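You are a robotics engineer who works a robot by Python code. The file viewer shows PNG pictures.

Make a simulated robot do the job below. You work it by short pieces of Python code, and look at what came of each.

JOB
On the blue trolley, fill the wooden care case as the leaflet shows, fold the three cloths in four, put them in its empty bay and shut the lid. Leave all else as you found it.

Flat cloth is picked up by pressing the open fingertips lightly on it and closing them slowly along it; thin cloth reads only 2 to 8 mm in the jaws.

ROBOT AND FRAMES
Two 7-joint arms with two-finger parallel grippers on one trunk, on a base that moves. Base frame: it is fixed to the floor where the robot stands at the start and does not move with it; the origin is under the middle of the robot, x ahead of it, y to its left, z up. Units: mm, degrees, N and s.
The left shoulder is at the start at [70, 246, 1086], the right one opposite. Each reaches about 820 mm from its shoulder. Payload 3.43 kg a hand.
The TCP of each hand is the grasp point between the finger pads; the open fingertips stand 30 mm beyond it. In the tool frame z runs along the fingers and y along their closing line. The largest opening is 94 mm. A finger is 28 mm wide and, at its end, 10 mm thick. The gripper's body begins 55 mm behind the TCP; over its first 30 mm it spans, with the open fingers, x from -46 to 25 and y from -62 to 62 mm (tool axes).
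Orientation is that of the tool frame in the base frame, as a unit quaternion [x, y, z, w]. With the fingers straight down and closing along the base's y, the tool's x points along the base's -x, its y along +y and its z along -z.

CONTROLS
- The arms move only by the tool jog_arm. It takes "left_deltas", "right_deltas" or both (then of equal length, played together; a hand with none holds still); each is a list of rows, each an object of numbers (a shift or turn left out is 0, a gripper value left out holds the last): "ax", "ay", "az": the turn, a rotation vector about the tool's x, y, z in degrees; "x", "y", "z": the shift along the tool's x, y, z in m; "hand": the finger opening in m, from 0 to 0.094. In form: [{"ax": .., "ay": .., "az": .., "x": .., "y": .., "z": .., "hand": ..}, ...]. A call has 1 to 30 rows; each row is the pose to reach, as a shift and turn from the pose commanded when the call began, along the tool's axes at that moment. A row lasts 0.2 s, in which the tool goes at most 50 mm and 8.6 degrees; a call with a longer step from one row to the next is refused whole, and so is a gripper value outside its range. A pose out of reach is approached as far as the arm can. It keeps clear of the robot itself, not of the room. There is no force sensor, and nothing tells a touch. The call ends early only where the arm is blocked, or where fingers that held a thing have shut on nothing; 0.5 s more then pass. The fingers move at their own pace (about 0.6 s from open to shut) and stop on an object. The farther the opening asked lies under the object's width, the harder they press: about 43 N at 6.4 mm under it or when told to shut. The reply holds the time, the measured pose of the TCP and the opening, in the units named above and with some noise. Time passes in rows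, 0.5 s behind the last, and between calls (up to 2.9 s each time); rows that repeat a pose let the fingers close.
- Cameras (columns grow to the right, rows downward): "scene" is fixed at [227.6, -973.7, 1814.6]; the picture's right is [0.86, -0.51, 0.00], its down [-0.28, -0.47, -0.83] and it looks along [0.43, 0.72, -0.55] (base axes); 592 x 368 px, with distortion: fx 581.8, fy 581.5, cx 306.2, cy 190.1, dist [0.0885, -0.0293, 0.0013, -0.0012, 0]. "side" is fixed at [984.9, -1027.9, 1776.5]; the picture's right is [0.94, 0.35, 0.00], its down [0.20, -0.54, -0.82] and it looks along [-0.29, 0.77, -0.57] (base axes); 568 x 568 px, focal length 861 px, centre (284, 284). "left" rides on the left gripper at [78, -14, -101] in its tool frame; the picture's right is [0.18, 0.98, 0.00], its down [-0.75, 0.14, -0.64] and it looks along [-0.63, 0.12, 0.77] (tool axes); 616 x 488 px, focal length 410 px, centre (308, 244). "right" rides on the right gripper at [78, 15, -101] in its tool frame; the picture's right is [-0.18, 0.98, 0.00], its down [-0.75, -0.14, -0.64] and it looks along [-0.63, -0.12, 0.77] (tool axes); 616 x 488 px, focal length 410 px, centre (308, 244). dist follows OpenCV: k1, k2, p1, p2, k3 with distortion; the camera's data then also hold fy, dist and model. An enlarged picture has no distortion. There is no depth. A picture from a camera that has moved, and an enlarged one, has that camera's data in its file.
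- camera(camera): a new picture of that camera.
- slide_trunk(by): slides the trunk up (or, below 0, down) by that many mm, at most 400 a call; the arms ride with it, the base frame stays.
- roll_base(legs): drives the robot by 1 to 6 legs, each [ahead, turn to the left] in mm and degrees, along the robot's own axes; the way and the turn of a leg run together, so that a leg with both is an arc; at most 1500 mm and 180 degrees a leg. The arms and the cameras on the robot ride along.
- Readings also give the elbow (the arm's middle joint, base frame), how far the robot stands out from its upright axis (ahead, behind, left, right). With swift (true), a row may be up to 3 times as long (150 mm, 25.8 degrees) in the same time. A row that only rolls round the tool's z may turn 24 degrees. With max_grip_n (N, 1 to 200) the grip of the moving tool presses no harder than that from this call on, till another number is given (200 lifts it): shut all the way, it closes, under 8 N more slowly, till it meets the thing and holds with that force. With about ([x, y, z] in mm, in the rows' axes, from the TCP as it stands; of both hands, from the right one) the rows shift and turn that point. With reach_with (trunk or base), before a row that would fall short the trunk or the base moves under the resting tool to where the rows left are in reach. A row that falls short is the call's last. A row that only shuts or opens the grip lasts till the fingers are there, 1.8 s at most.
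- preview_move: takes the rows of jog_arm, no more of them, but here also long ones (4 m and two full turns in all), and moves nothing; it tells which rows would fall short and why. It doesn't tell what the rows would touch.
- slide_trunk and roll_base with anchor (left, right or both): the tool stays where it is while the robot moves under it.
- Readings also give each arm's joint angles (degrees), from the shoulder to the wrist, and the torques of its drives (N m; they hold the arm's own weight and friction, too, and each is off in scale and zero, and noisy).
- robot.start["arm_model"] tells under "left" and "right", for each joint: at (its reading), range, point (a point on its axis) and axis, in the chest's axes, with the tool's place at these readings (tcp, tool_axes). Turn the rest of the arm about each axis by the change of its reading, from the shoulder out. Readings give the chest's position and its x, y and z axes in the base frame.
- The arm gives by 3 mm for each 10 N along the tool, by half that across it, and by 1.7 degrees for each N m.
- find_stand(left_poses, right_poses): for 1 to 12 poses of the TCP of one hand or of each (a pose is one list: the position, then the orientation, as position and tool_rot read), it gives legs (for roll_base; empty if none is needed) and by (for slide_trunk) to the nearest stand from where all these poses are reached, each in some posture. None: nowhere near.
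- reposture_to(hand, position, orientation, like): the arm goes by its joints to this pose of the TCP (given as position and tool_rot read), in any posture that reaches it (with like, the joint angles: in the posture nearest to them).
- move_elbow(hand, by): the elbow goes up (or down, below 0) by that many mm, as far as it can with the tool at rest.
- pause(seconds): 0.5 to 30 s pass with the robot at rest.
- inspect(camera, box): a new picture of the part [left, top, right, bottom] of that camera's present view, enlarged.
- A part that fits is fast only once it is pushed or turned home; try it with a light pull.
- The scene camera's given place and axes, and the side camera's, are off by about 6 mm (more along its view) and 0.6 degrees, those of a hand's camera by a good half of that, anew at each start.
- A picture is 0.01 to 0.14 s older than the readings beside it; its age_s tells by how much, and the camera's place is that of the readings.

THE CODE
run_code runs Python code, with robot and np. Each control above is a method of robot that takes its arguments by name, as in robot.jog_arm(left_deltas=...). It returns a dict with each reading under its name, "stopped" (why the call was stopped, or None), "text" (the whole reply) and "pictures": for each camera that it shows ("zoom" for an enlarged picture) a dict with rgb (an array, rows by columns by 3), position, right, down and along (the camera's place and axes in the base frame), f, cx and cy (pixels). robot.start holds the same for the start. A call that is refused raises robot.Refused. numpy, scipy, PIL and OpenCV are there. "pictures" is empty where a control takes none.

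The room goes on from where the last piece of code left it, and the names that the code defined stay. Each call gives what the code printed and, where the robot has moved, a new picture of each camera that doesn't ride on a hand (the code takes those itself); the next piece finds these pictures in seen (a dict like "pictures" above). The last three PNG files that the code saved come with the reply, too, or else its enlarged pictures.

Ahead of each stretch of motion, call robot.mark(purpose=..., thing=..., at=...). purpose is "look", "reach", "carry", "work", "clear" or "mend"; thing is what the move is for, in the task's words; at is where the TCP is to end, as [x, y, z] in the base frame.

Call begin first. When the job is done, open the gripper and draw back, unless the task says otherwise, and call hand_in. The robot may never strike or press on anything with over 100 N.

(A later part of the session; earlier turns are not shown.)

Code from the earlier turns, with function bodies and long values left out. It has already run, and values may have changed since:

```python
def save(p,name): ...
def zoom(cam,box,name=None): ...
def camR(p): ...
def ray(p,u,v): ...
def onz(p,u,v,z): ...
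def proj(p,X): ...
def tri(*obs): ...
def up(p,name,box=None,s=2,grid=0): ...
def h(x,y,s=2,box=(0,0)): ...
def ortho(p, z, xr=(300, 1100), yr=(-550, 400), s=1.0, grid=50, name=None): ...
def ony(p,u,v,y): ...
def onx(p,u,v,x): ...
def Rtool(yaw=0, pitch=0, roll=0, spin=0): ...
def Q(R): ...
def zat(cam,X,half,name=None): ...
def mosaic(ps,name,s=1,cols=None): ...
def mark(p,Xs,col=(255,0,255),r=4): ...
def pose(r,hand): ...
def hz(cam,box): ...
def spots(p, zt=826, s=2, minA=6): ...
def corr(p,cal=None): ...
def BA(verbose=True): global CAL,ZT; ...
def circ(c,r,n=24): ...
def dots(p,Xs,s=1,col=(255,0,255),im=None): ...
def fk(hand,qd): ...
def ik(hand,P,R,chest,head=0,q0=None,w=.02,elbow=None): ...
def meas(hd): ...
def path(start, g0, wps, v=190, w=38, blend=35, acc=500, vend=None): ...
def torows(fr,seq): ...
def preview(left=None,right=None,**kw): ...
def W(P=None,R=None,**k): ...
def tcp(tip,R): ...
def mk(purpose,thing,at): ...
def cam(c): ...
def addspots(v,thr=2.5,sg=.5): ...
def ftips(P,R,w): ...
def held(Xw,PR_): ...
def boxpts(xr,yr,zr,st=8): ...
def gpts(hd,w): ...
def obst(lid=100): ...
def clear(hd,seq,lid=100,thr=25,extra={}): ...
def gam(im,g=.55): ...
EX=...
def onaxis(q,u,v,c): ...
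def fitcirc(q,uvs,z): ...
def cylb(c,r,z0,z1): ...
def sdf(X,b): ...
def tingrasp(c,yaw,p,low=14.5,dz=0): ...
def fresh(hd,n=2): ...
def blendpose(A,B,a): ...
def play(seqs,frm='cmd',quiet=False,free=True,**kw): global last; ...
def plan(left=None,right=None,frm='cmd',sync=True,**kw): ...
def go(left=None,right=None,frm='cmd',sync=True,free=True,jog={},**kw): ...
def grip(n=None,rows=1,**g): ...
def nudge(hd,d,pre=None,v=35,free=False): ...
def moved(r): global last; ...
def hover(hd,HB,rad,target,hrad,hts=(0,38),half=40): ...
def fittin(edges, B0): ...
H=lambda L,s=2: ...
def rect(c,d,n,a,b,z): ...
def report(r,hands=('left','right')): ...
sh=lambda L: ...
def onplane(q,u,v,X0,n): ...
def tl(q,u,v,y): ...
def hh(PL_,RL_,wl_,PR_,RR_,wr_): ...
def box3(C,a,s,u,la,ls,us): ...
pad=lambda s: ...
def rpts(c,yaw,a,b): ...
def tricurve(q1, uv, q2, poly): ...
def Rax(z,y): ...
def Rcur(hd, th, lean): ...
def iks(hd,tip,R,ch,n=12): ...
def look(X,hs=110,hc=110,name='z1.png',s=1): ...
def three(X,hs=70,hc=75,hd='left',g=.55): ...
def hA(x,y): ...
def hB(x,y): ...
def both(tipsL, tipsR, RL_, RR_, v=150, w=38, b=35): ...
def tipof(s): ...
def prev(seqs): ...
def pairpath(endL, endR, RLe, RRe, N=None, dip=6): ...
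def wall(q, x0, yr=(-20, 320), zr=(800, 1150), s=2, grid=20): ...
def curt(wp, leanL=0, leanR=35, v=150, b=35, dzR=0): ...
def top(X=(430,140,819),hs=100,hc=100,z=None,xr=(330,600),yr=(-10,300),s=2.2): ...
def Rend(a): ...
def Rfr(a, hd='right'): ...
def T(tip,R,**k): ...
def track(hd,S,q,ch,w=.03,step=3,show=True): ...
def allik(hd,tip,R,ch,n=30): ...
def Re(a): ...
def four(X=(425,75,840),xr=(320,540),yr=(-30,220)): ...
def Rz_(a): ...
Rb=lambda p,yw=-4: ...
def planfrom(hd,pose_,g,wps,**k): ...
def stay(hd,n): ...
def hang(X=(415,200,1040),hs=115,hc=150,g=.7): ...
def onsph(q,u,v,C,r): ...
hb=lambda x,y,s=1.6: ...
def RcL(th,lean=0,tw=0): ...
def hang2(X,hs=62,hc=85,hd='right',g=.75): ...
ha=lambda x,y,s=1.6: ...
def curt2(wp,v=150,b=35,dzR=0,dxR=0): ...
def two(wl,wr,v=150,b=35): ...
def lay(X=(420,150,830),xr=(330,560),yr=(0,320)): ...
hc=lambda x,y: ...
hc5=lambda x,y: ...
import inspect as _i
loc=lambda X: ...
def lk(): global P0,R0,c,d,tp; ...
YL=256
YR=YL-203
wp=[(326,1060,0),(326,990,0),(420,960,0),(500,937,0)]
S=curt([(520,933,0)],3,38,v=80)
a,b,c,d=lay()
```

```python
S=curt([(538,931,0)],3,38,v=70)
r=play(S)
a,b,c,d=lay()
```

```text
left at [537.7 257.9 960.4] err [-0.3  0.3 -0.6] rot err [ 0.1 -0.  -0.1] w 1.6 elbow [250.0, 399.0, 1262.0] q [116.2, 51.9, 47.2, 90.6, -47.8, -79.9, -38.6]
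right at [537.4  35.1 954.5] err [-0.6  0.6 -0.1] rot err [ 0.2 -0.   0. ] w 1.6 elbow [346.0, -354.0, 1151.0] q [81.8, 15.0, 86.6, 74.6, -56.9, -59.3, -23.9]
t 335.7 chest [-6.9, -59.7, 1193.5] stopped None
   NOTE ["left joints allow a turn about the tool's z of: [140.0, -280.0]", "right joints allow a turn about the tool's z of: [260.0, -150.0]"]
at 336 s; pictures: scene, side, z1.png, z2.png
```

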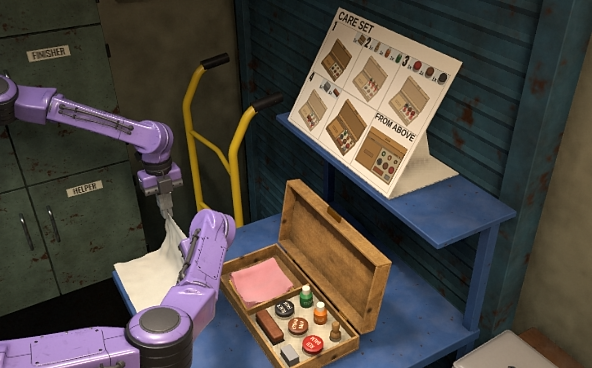

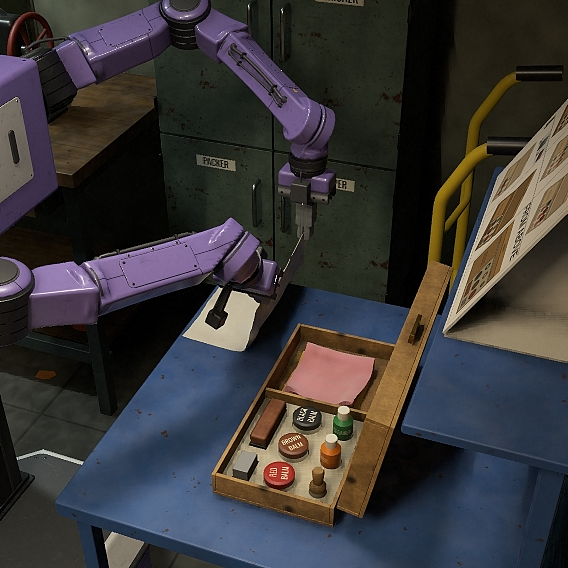

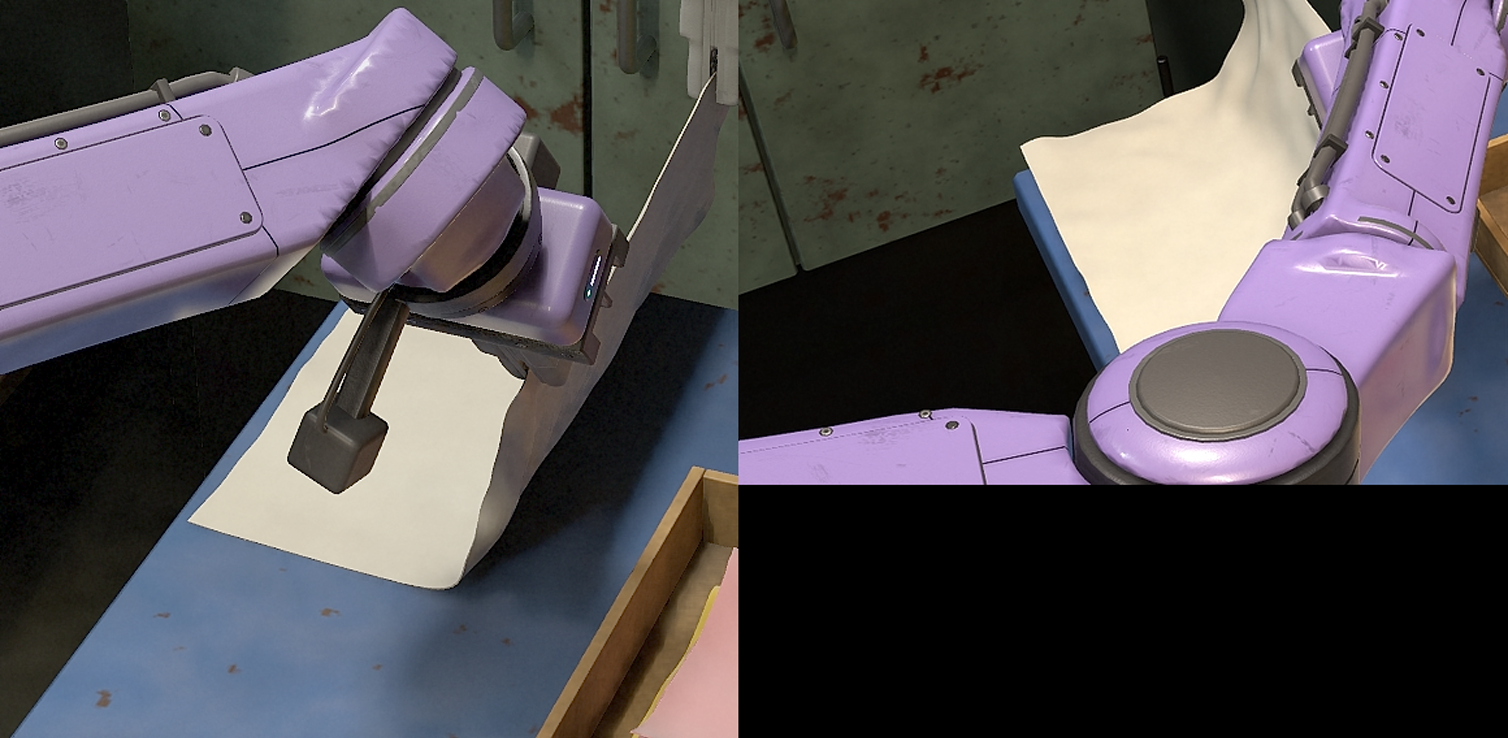

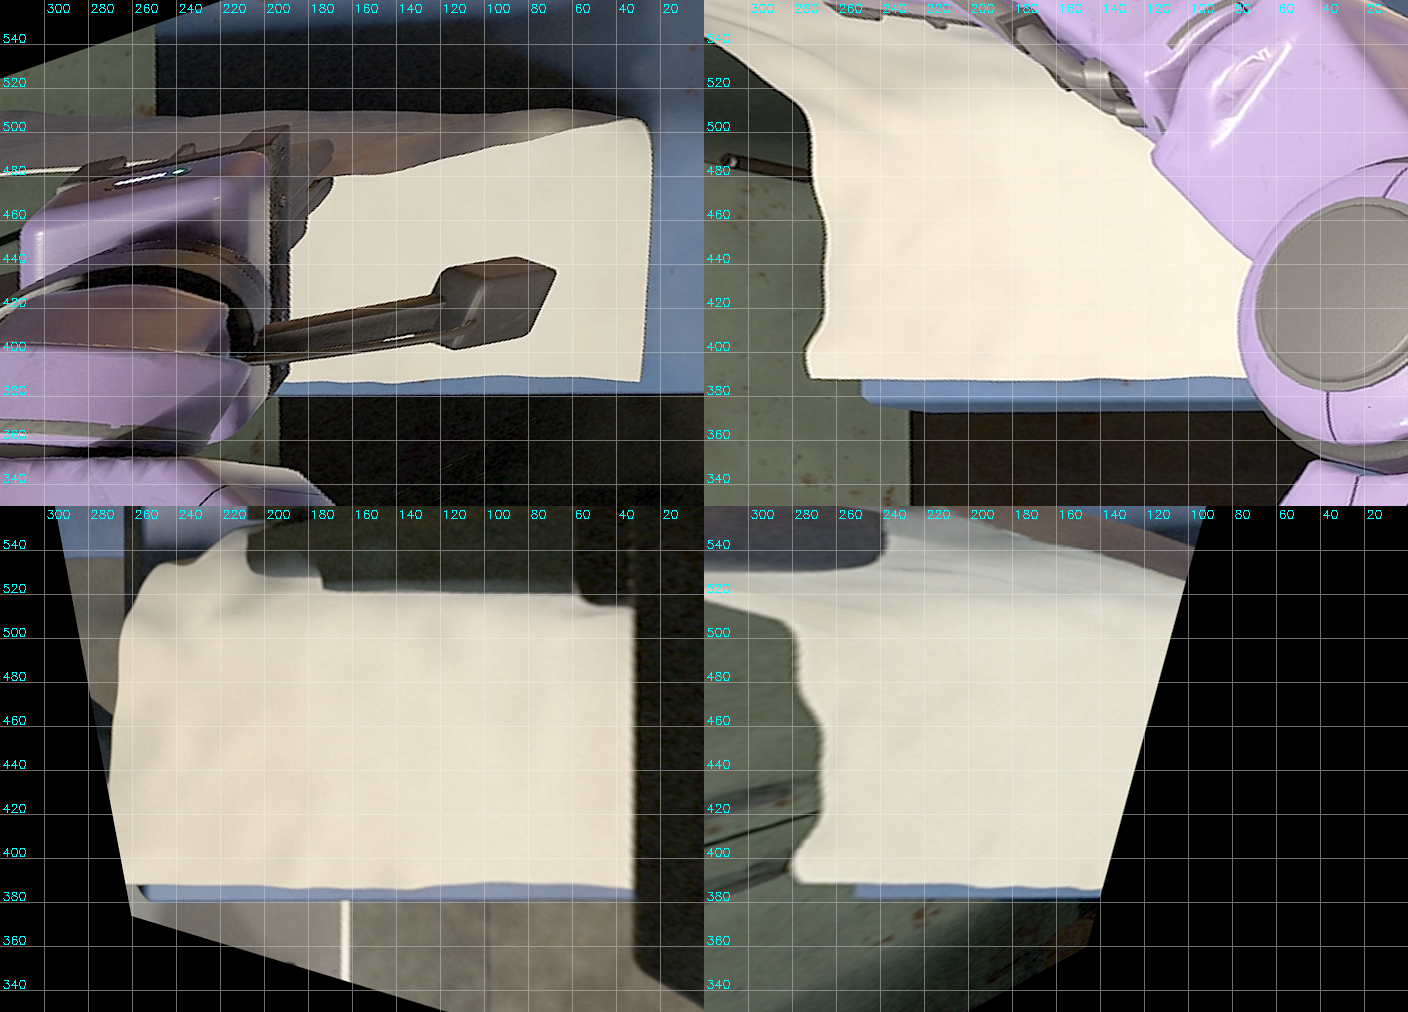

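```python
S=curt([(505,926,8),(470,901,25),(437,864,38),(415,837,42)],3,38,v=130);prev(S)
for hd in S: clear(hd,S[hd],extra={},thr=15)
mk('work','fold the white cloth in half',S['left'][-1][0])
r=play(S)
a,b,c,d=lay()
```

```text
9 rows: every row is in reach
left 9 rows; near: {('fing', 'table'): (11.2, 8)}
right 9 rows; near: {('fing', 'table'): (4.6, 8)}
left at [394.5 257.  860.1] err [-0.5 -0.6  0.8] rot err [-0.   0.2  0. ] w 1.6 elbow [59.0, 475.0, 1162.0] q [114.2, 96.2, 23.8, 136.0, -157.6, -48.5, 0.2]
right at [398.7  33.8 855.1] err [-0.5 -0.7  0.5] rot err [-0.1  0.1  0.4] w 1.6 elbow [300.0, -406.0, 1061.0] q [62.4, 25.4, 74.8, 112.6, -162.5, -53.6, 30.8]
t 338.4 chest [-6.9, -59.8, 1194.6] stopped None
   NOTE ["left joints allow a turn about the tool's z of: [170.0, -220.0]", "right joints allow a turn about the tool's z of: [230.0, -210.0]"]
at 338 s; pictures: scene, side, z1.png, z2.png
```

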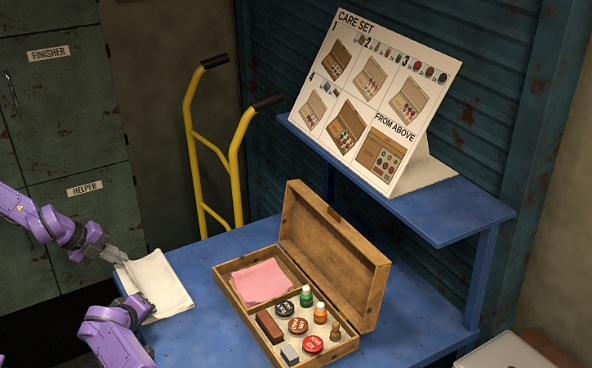

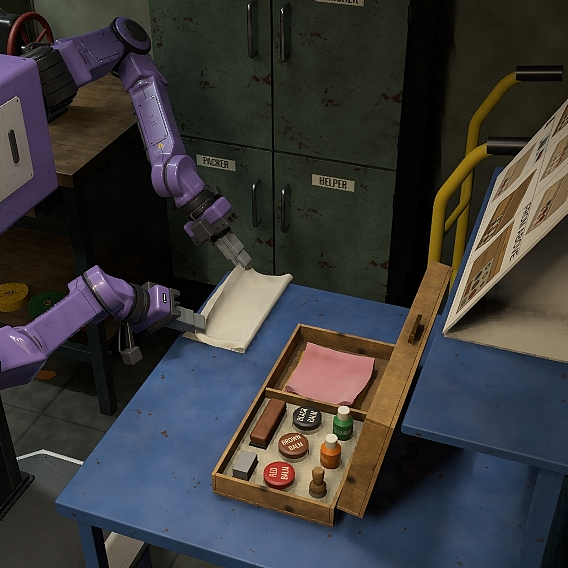

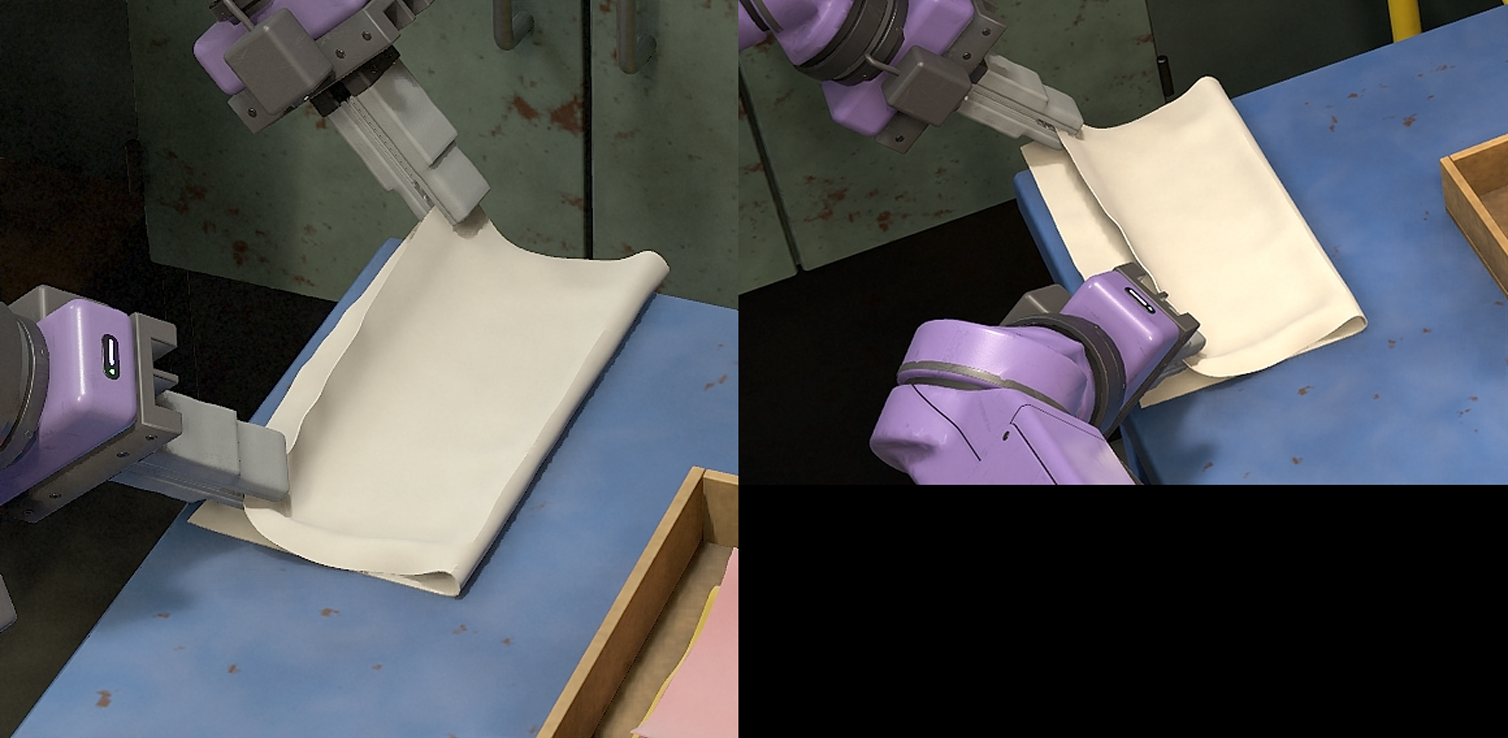

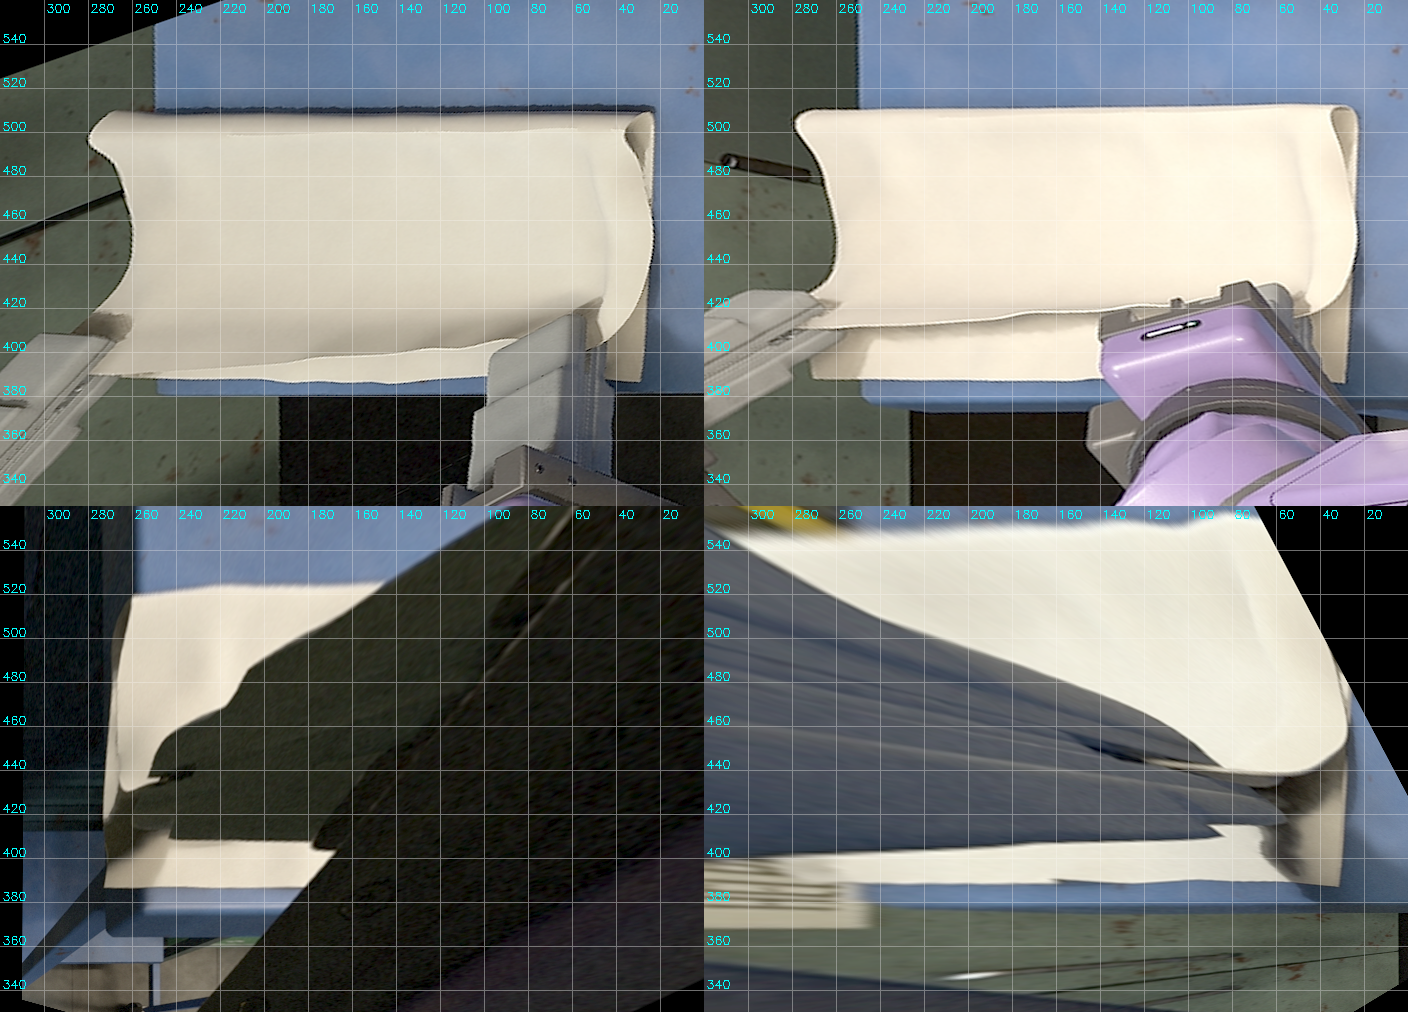

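```python
def low(hd,tip,R,g=1.6):
    P=tcp(tip,R);X=P+gpts(hd,g)['fing']@R.T;return X[np.argmin(X[:,2])]
RL=Rcur('left',42,3);RR=Rcur('right',42,38)
lL=low('left',[415,YL,837],RL);lR=low('right',[415,YR,837],RR);print(lL,lR)
zL=837-(lL[2]-820.2);zR=837-(lR[2]-820.2);print(zL,zR)
S=both([[414,YL,zL],[392,YL-3,zL]],[[414,YR,zR],[392,YR-3,zR]],[RL,RL],[RR,RR],v=50,b=1)
r=play(S,free=False)
a,b,c,d=lay()
```

```text
[407.5 270.  829.2] [412.7  42.  823.4]
827.9711152796327 833.8319695035523
left at [371.7 254.6 851. ] err [-0.3  0.   0.8] rot err [ 0.1  0.1 -0. ] w 1.6 elbow [39.0, 473.0, 1155.0] q [110.3, 100.0, 24.0, 138.0, -162.7, -48.5, 0.4]
right at [377.1  31.  852.1] err [ 0.9 -0.5  0.7] rot err [ 0.   0.1 -0. ] w 1.6 elbow [251.0, -418.0, 1003.0] q [45.0, 28.2, 88.2, 115.5, -163.5, -57.4, 17.1]
t 339.7 chest [-7.4, -60.0, 1193.6] stopped None
   NOTE ["left joints allow a turn about the tool's z of: [170.0, -220.0]", "right joints allow a turn about the tool's z of: [190.0, -190.0]"]
at 340 s; pictures: scene, side, z1.png, z2.png
```

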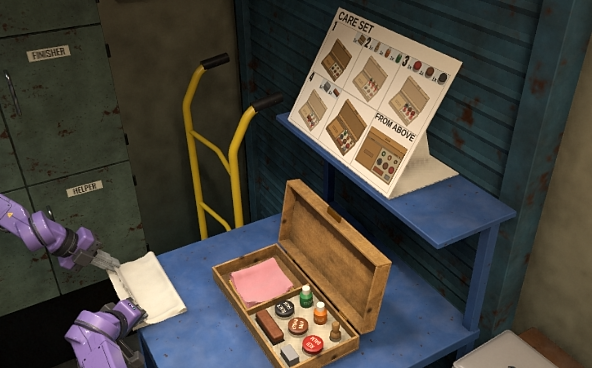

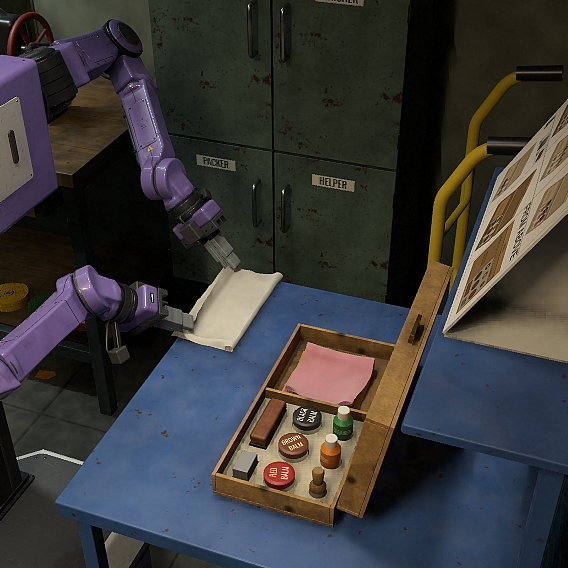

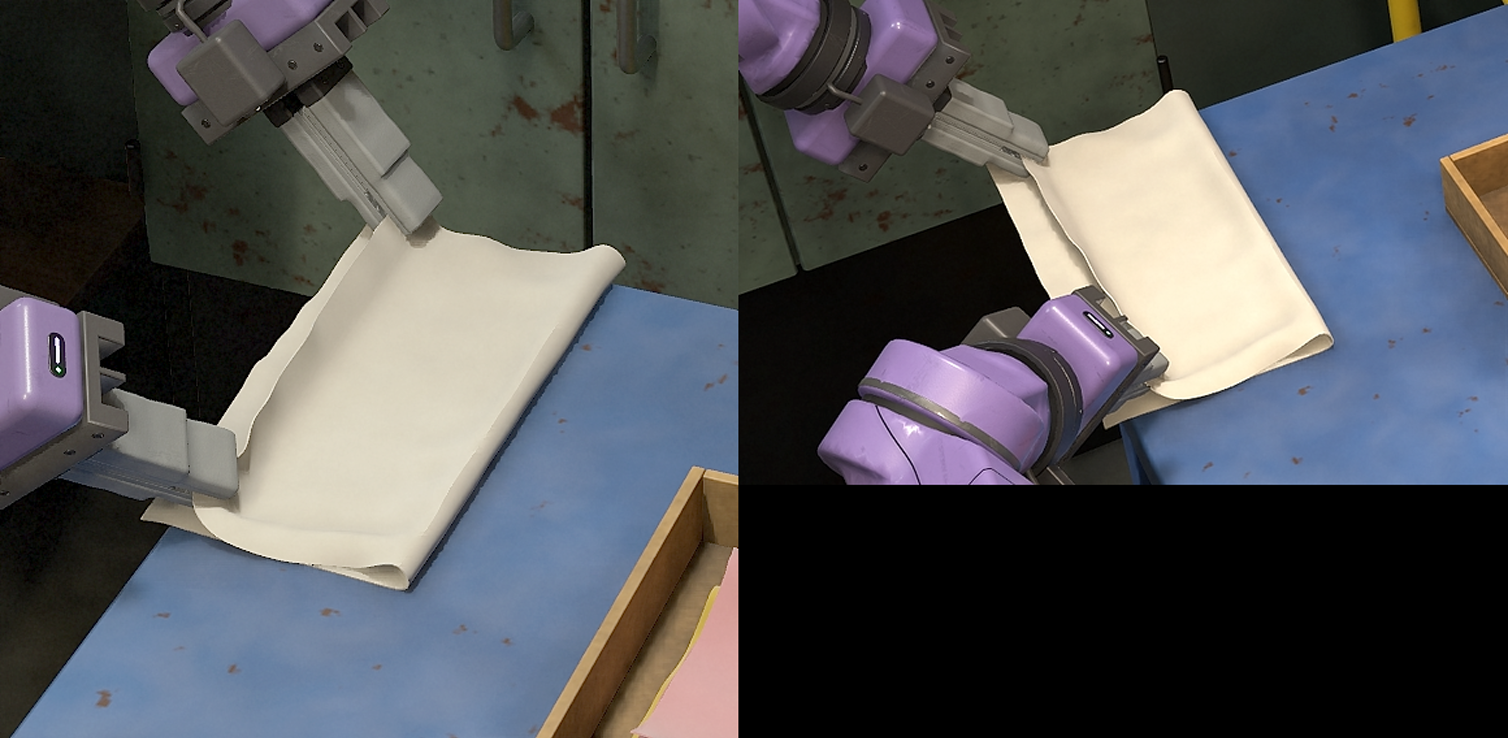

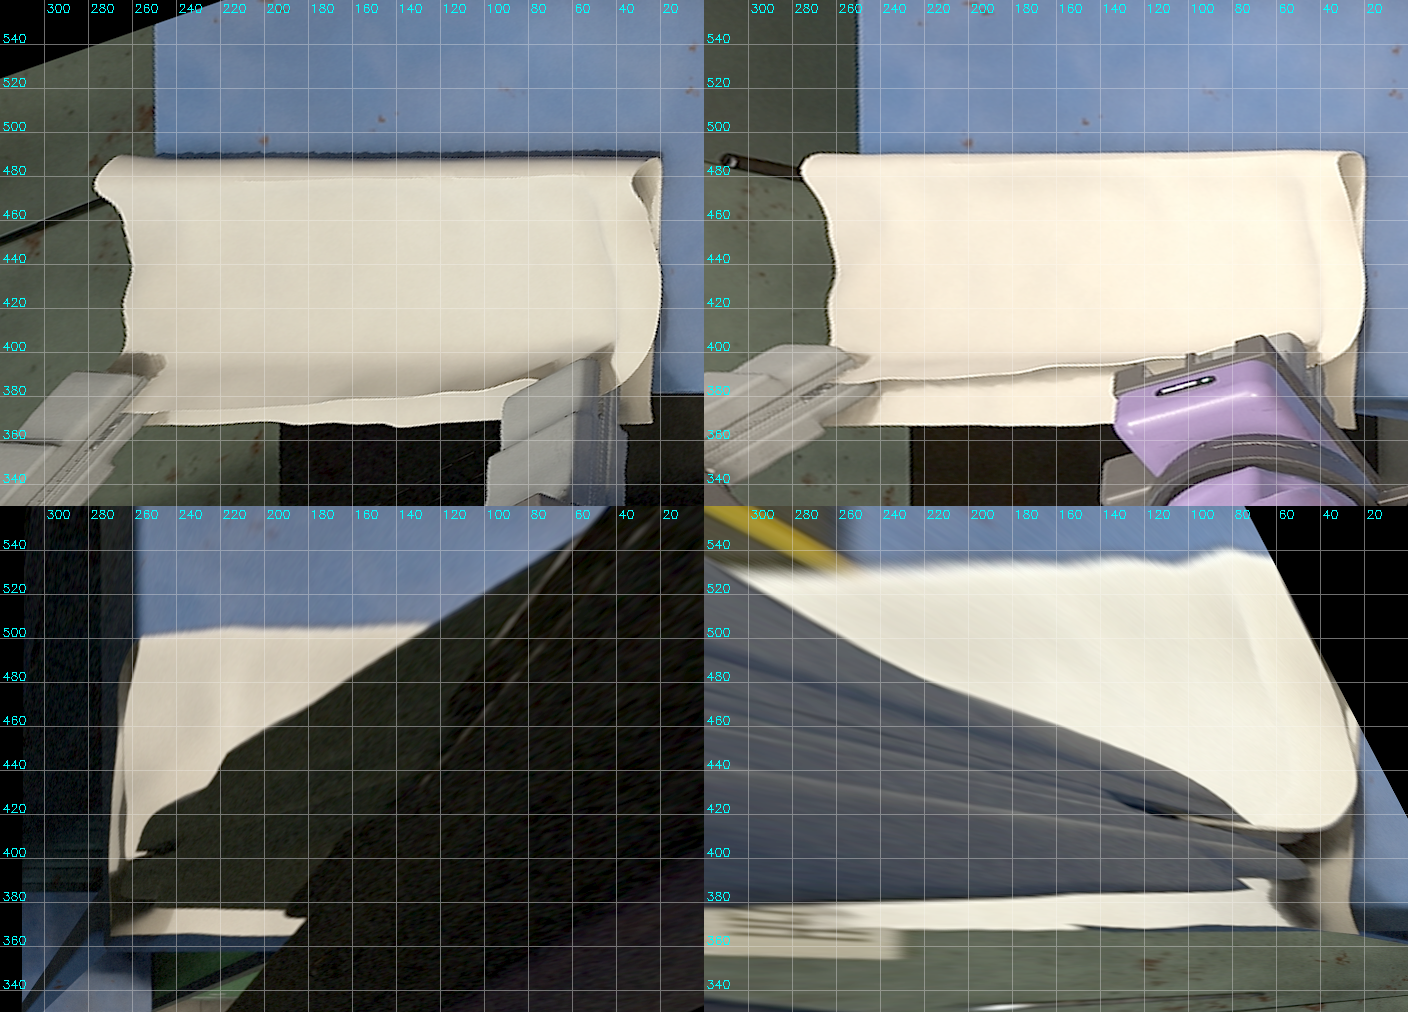

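```python
YL-=3;YR-=3
S=both([[390,YL,zL+4],[381,YL,zL+3]],[[388,YR,zR+4],[369,YR,zR+2]],[RL,RL],[RR,RR],v=50,b=2)
r=play(S,free=False)
a,b,c,d=lay()
```

```text
left at [361.  254.2 853. ] err [ 0.  -0.4 -0.2] rot err [-0.   0.2  0. ] w 1.6 elbow [21.0, 471.0, 1151.0] q [108.1, 103.7, 25.4, 139.9, -163.0, -48.6, -2.5]
right at [353.8  31.1 853.2] err [ 0.6 -0.4 -0.2] rot err [ 0.1 -0.   0.1] w 1.6 elbow [54.0, -350.0, 906.0] q [-5.1, 13.2, 128.7, 118.7, -163.5, -59.6, -35.1]
t 340.9 chest [-6.8, -59.9, 1193.3] stopped None
   NOTE ["left joints allow a turn about the tool's z of: [170.0, -220.0]", "right joints allow a turn about the tool's z of: [60.0, -140.0]"]
at 341 s; pictures: scene, side, z1.png, z2.png
```

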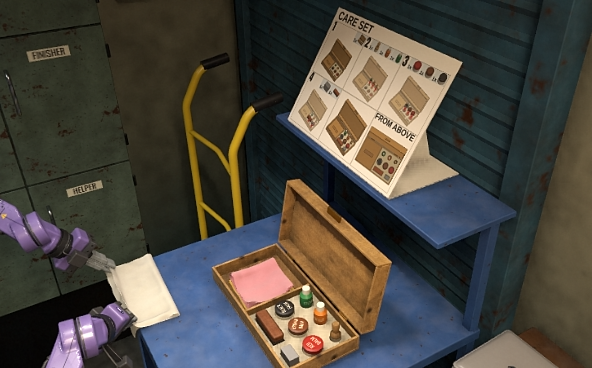

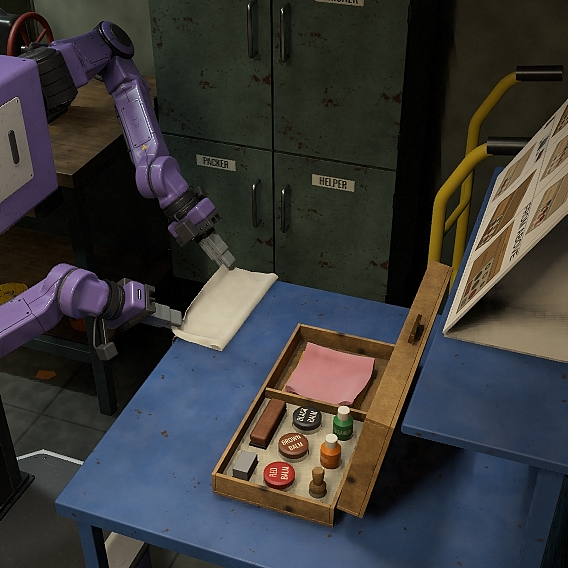

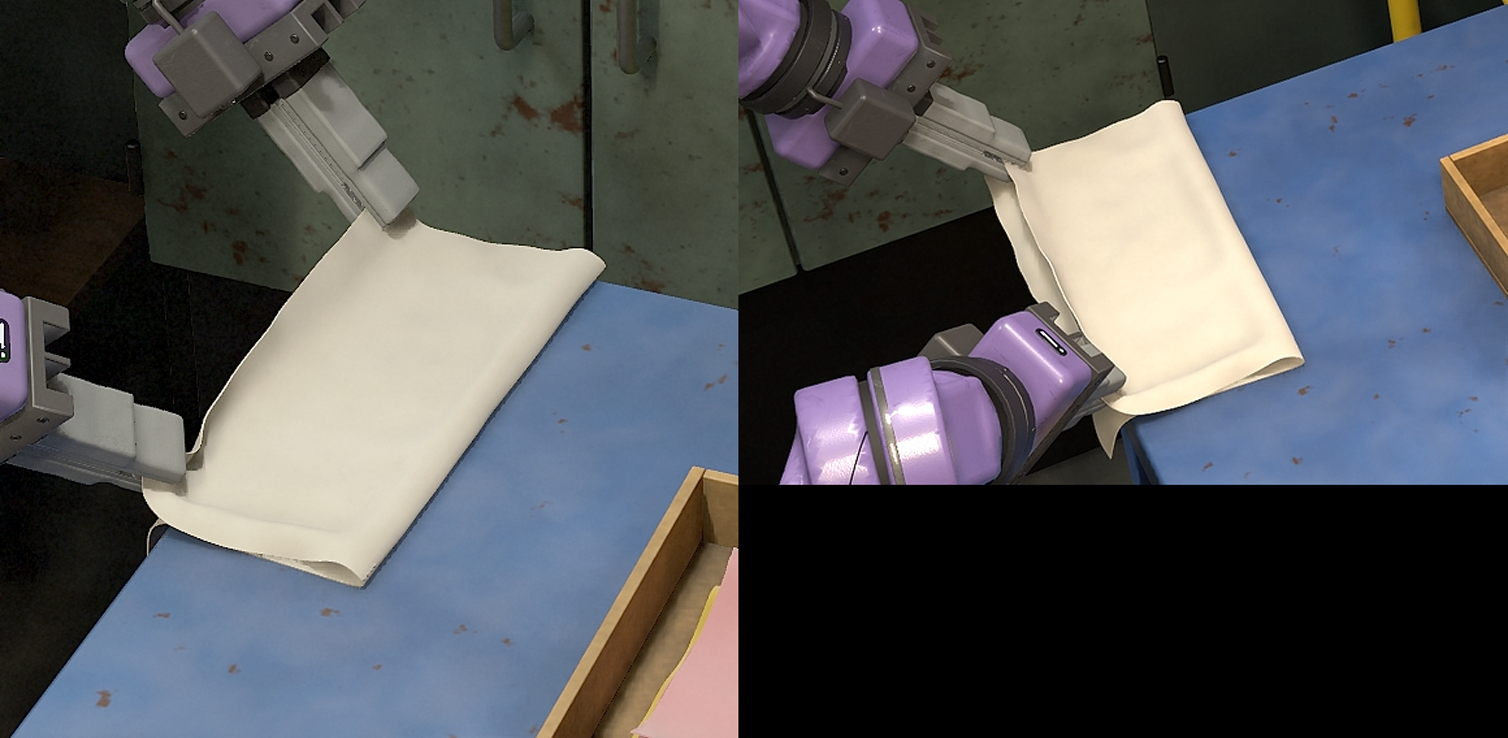

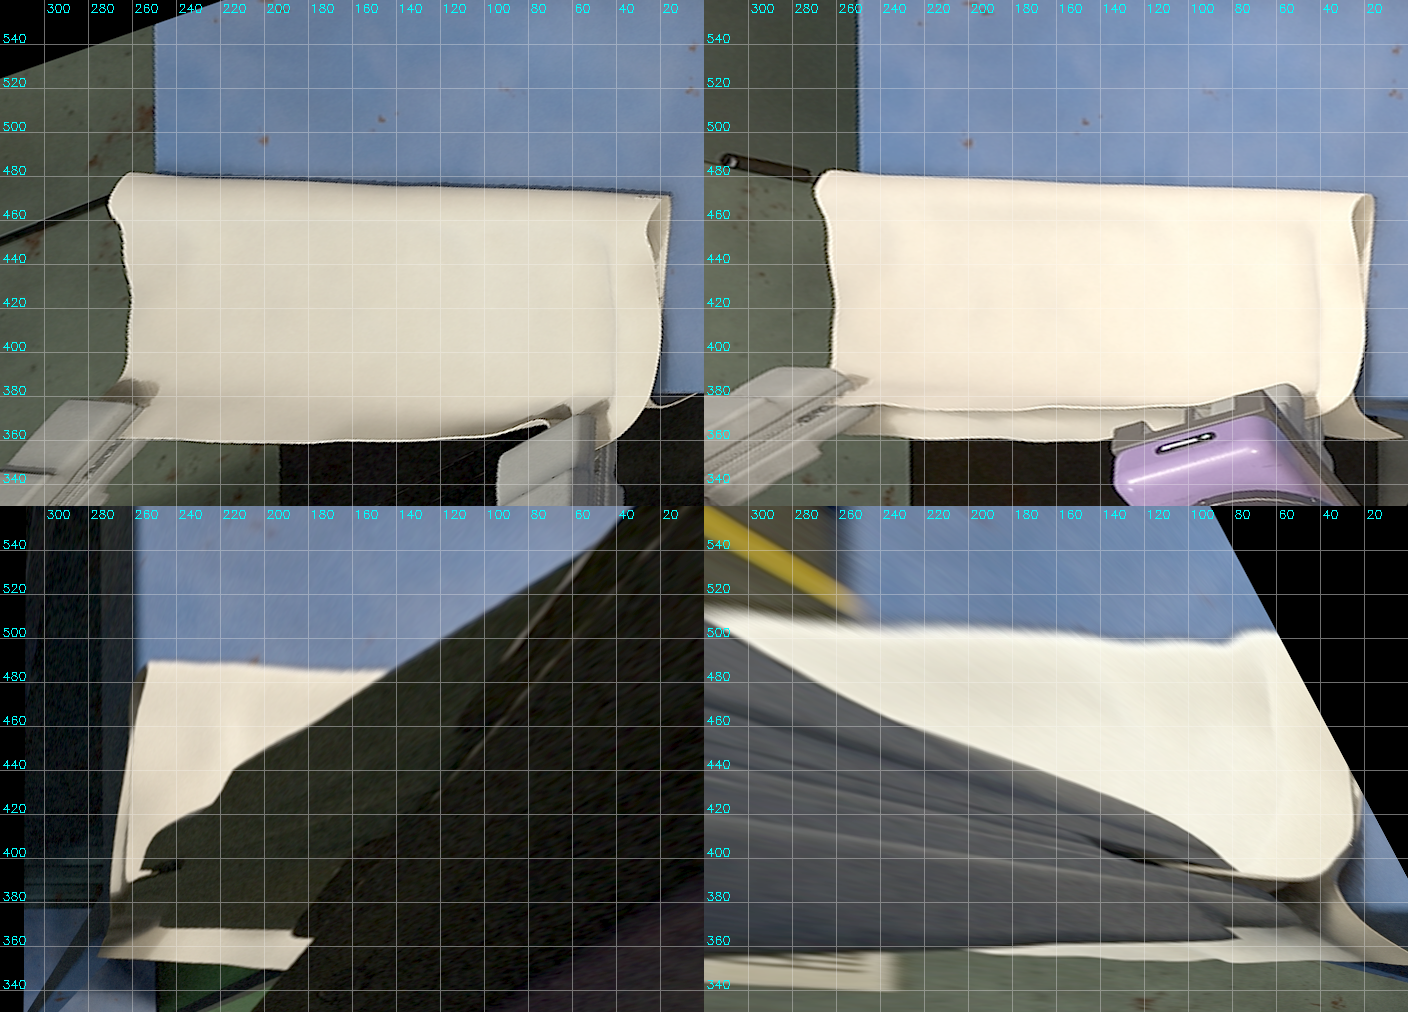

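```python
YL=255;YR=52
S=both([[400,254,868],[445,YL,912],[490,YL,929],[521,YL,931]],[[392,51,870],[442,YR,914],[490,YR,929],[521,YR,931]],[Rcur('left',t,3) for t in (32,18,6,0)],[Rcur('right',t,38) for t in (32,18,6,0)],v=130,b=30)
prev(S)
for hd in S: clear(hd,S[hd],extra={},thr=15)
mk('mend','white cloth, first fold',S['left'][-1][0])
r=play(S)
a,b,c,d=lay()
```

```text
9 rows: every row is in reach
left 9 rows; near: {('fing', 'table'): (13.3, 0)}
right 9 rows; near: {('fing', 'table'): (13.7, 0)}
left at [521.1 256.3 960.8] err [ 0.1 -0.3 -0.2] rot err [-0.2 -0.1  0. ] w 1.6 elbow [235.0, 415.0, 1246.0] q [112.8, 57.2, 53.8, 95.2, -52.0, -83.9, -34.0]
right at [520.9  33.4 955.3] err [-0.1 -0.1  0.7] rot err [-0.2 -0.1 -0.2] w 1.6 elbow [304.0, -330.0, 1034.0] q [53.4, 9.3, 124.9, 79.8, -83.4, -89.3, -10.6]
t 343.8 chest [-7.3, -59.8, 1193.2] stopped None
   NOTE ["left joints allow a turn about the tool's z of: [140.0, -280.0]", "right joints allow a turn about the tool's z of: [180.0, -160.0]"]
at 344 s; pictures: scene, side, z1.png, z2.png
```

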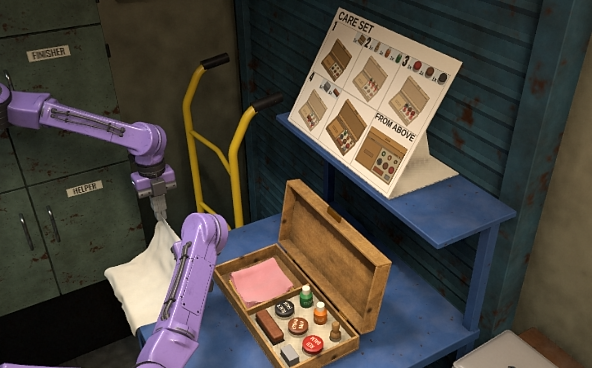

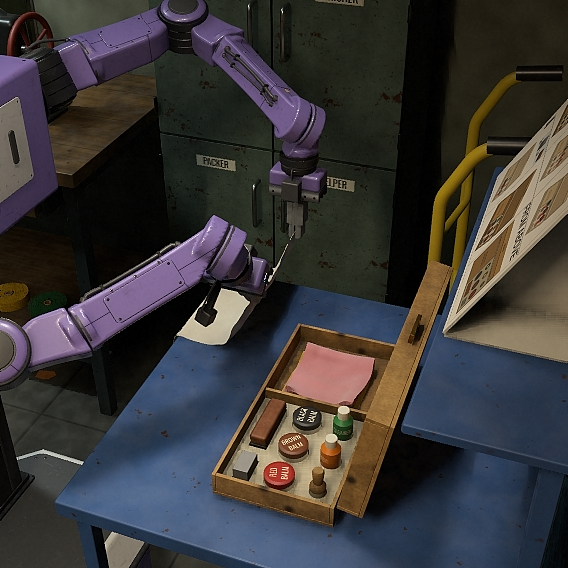

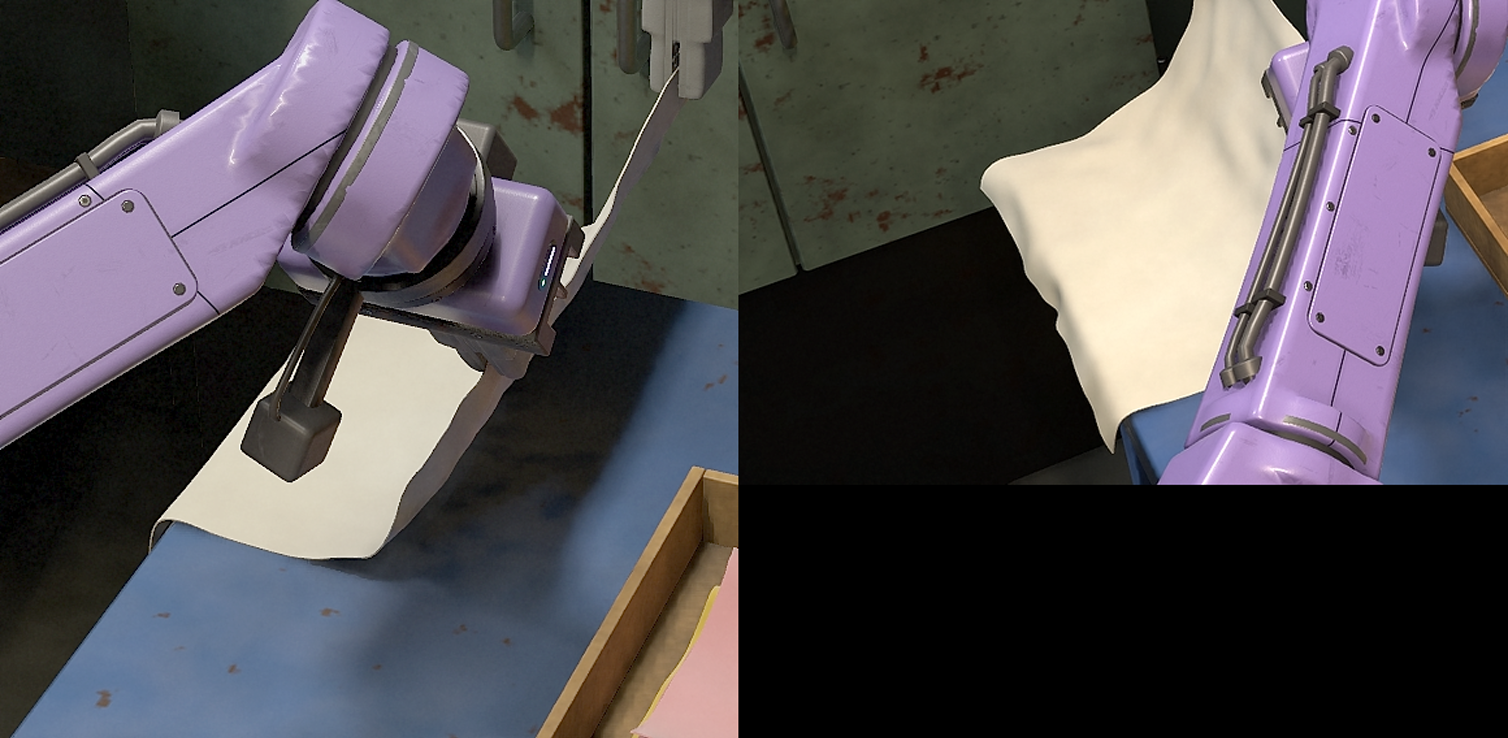

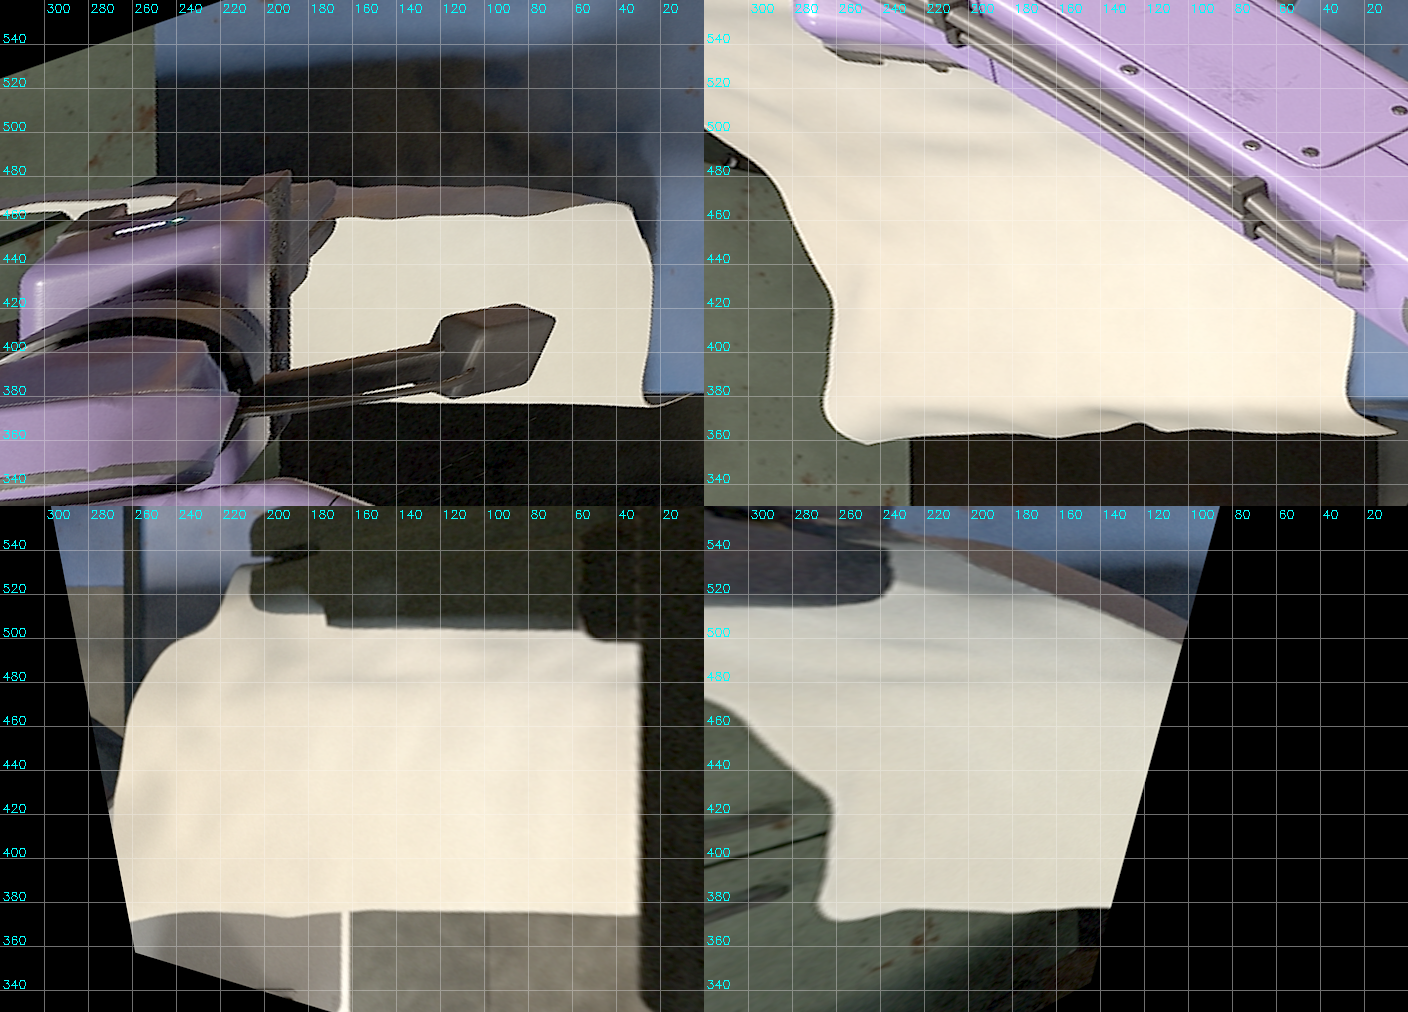

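```python
S=curt([(537,931,0)],3,38,v=70)
r=play(S)
a,b,c,d=lay()
```

```text
left at [537.2 257.1 961.1] err [0.2 0.5 0.1] rot err [-0.2 -0.2  0. ] w 1.6 elbow [246.0, 407.0, 1246.0] q [111.3, 54.5, 54.5, 90.8, -50.5, -83.7, -35.9]
right at [538.1  32.7 955.2] err [ 1.1 -0.8  0.6] rot err [-0.1 -0.2 -0.3] w 1.6 elbow [313.0, -328.0, 1049.0] q [56.8, 8.9, 122.5, 74.9, -80.9, -86.7, -14.0]
t 345.6 chest [-6.8, -59.8, 1194.2] stopped None
   NOTE ["left joints allow a turn about the tool's z of: [140.0, -280.0]", "right joints allow a turn about the tool's z of: [190.0, -150.0]"]
at 346 s; pictures: scene, side, z1.png, z2.png
```

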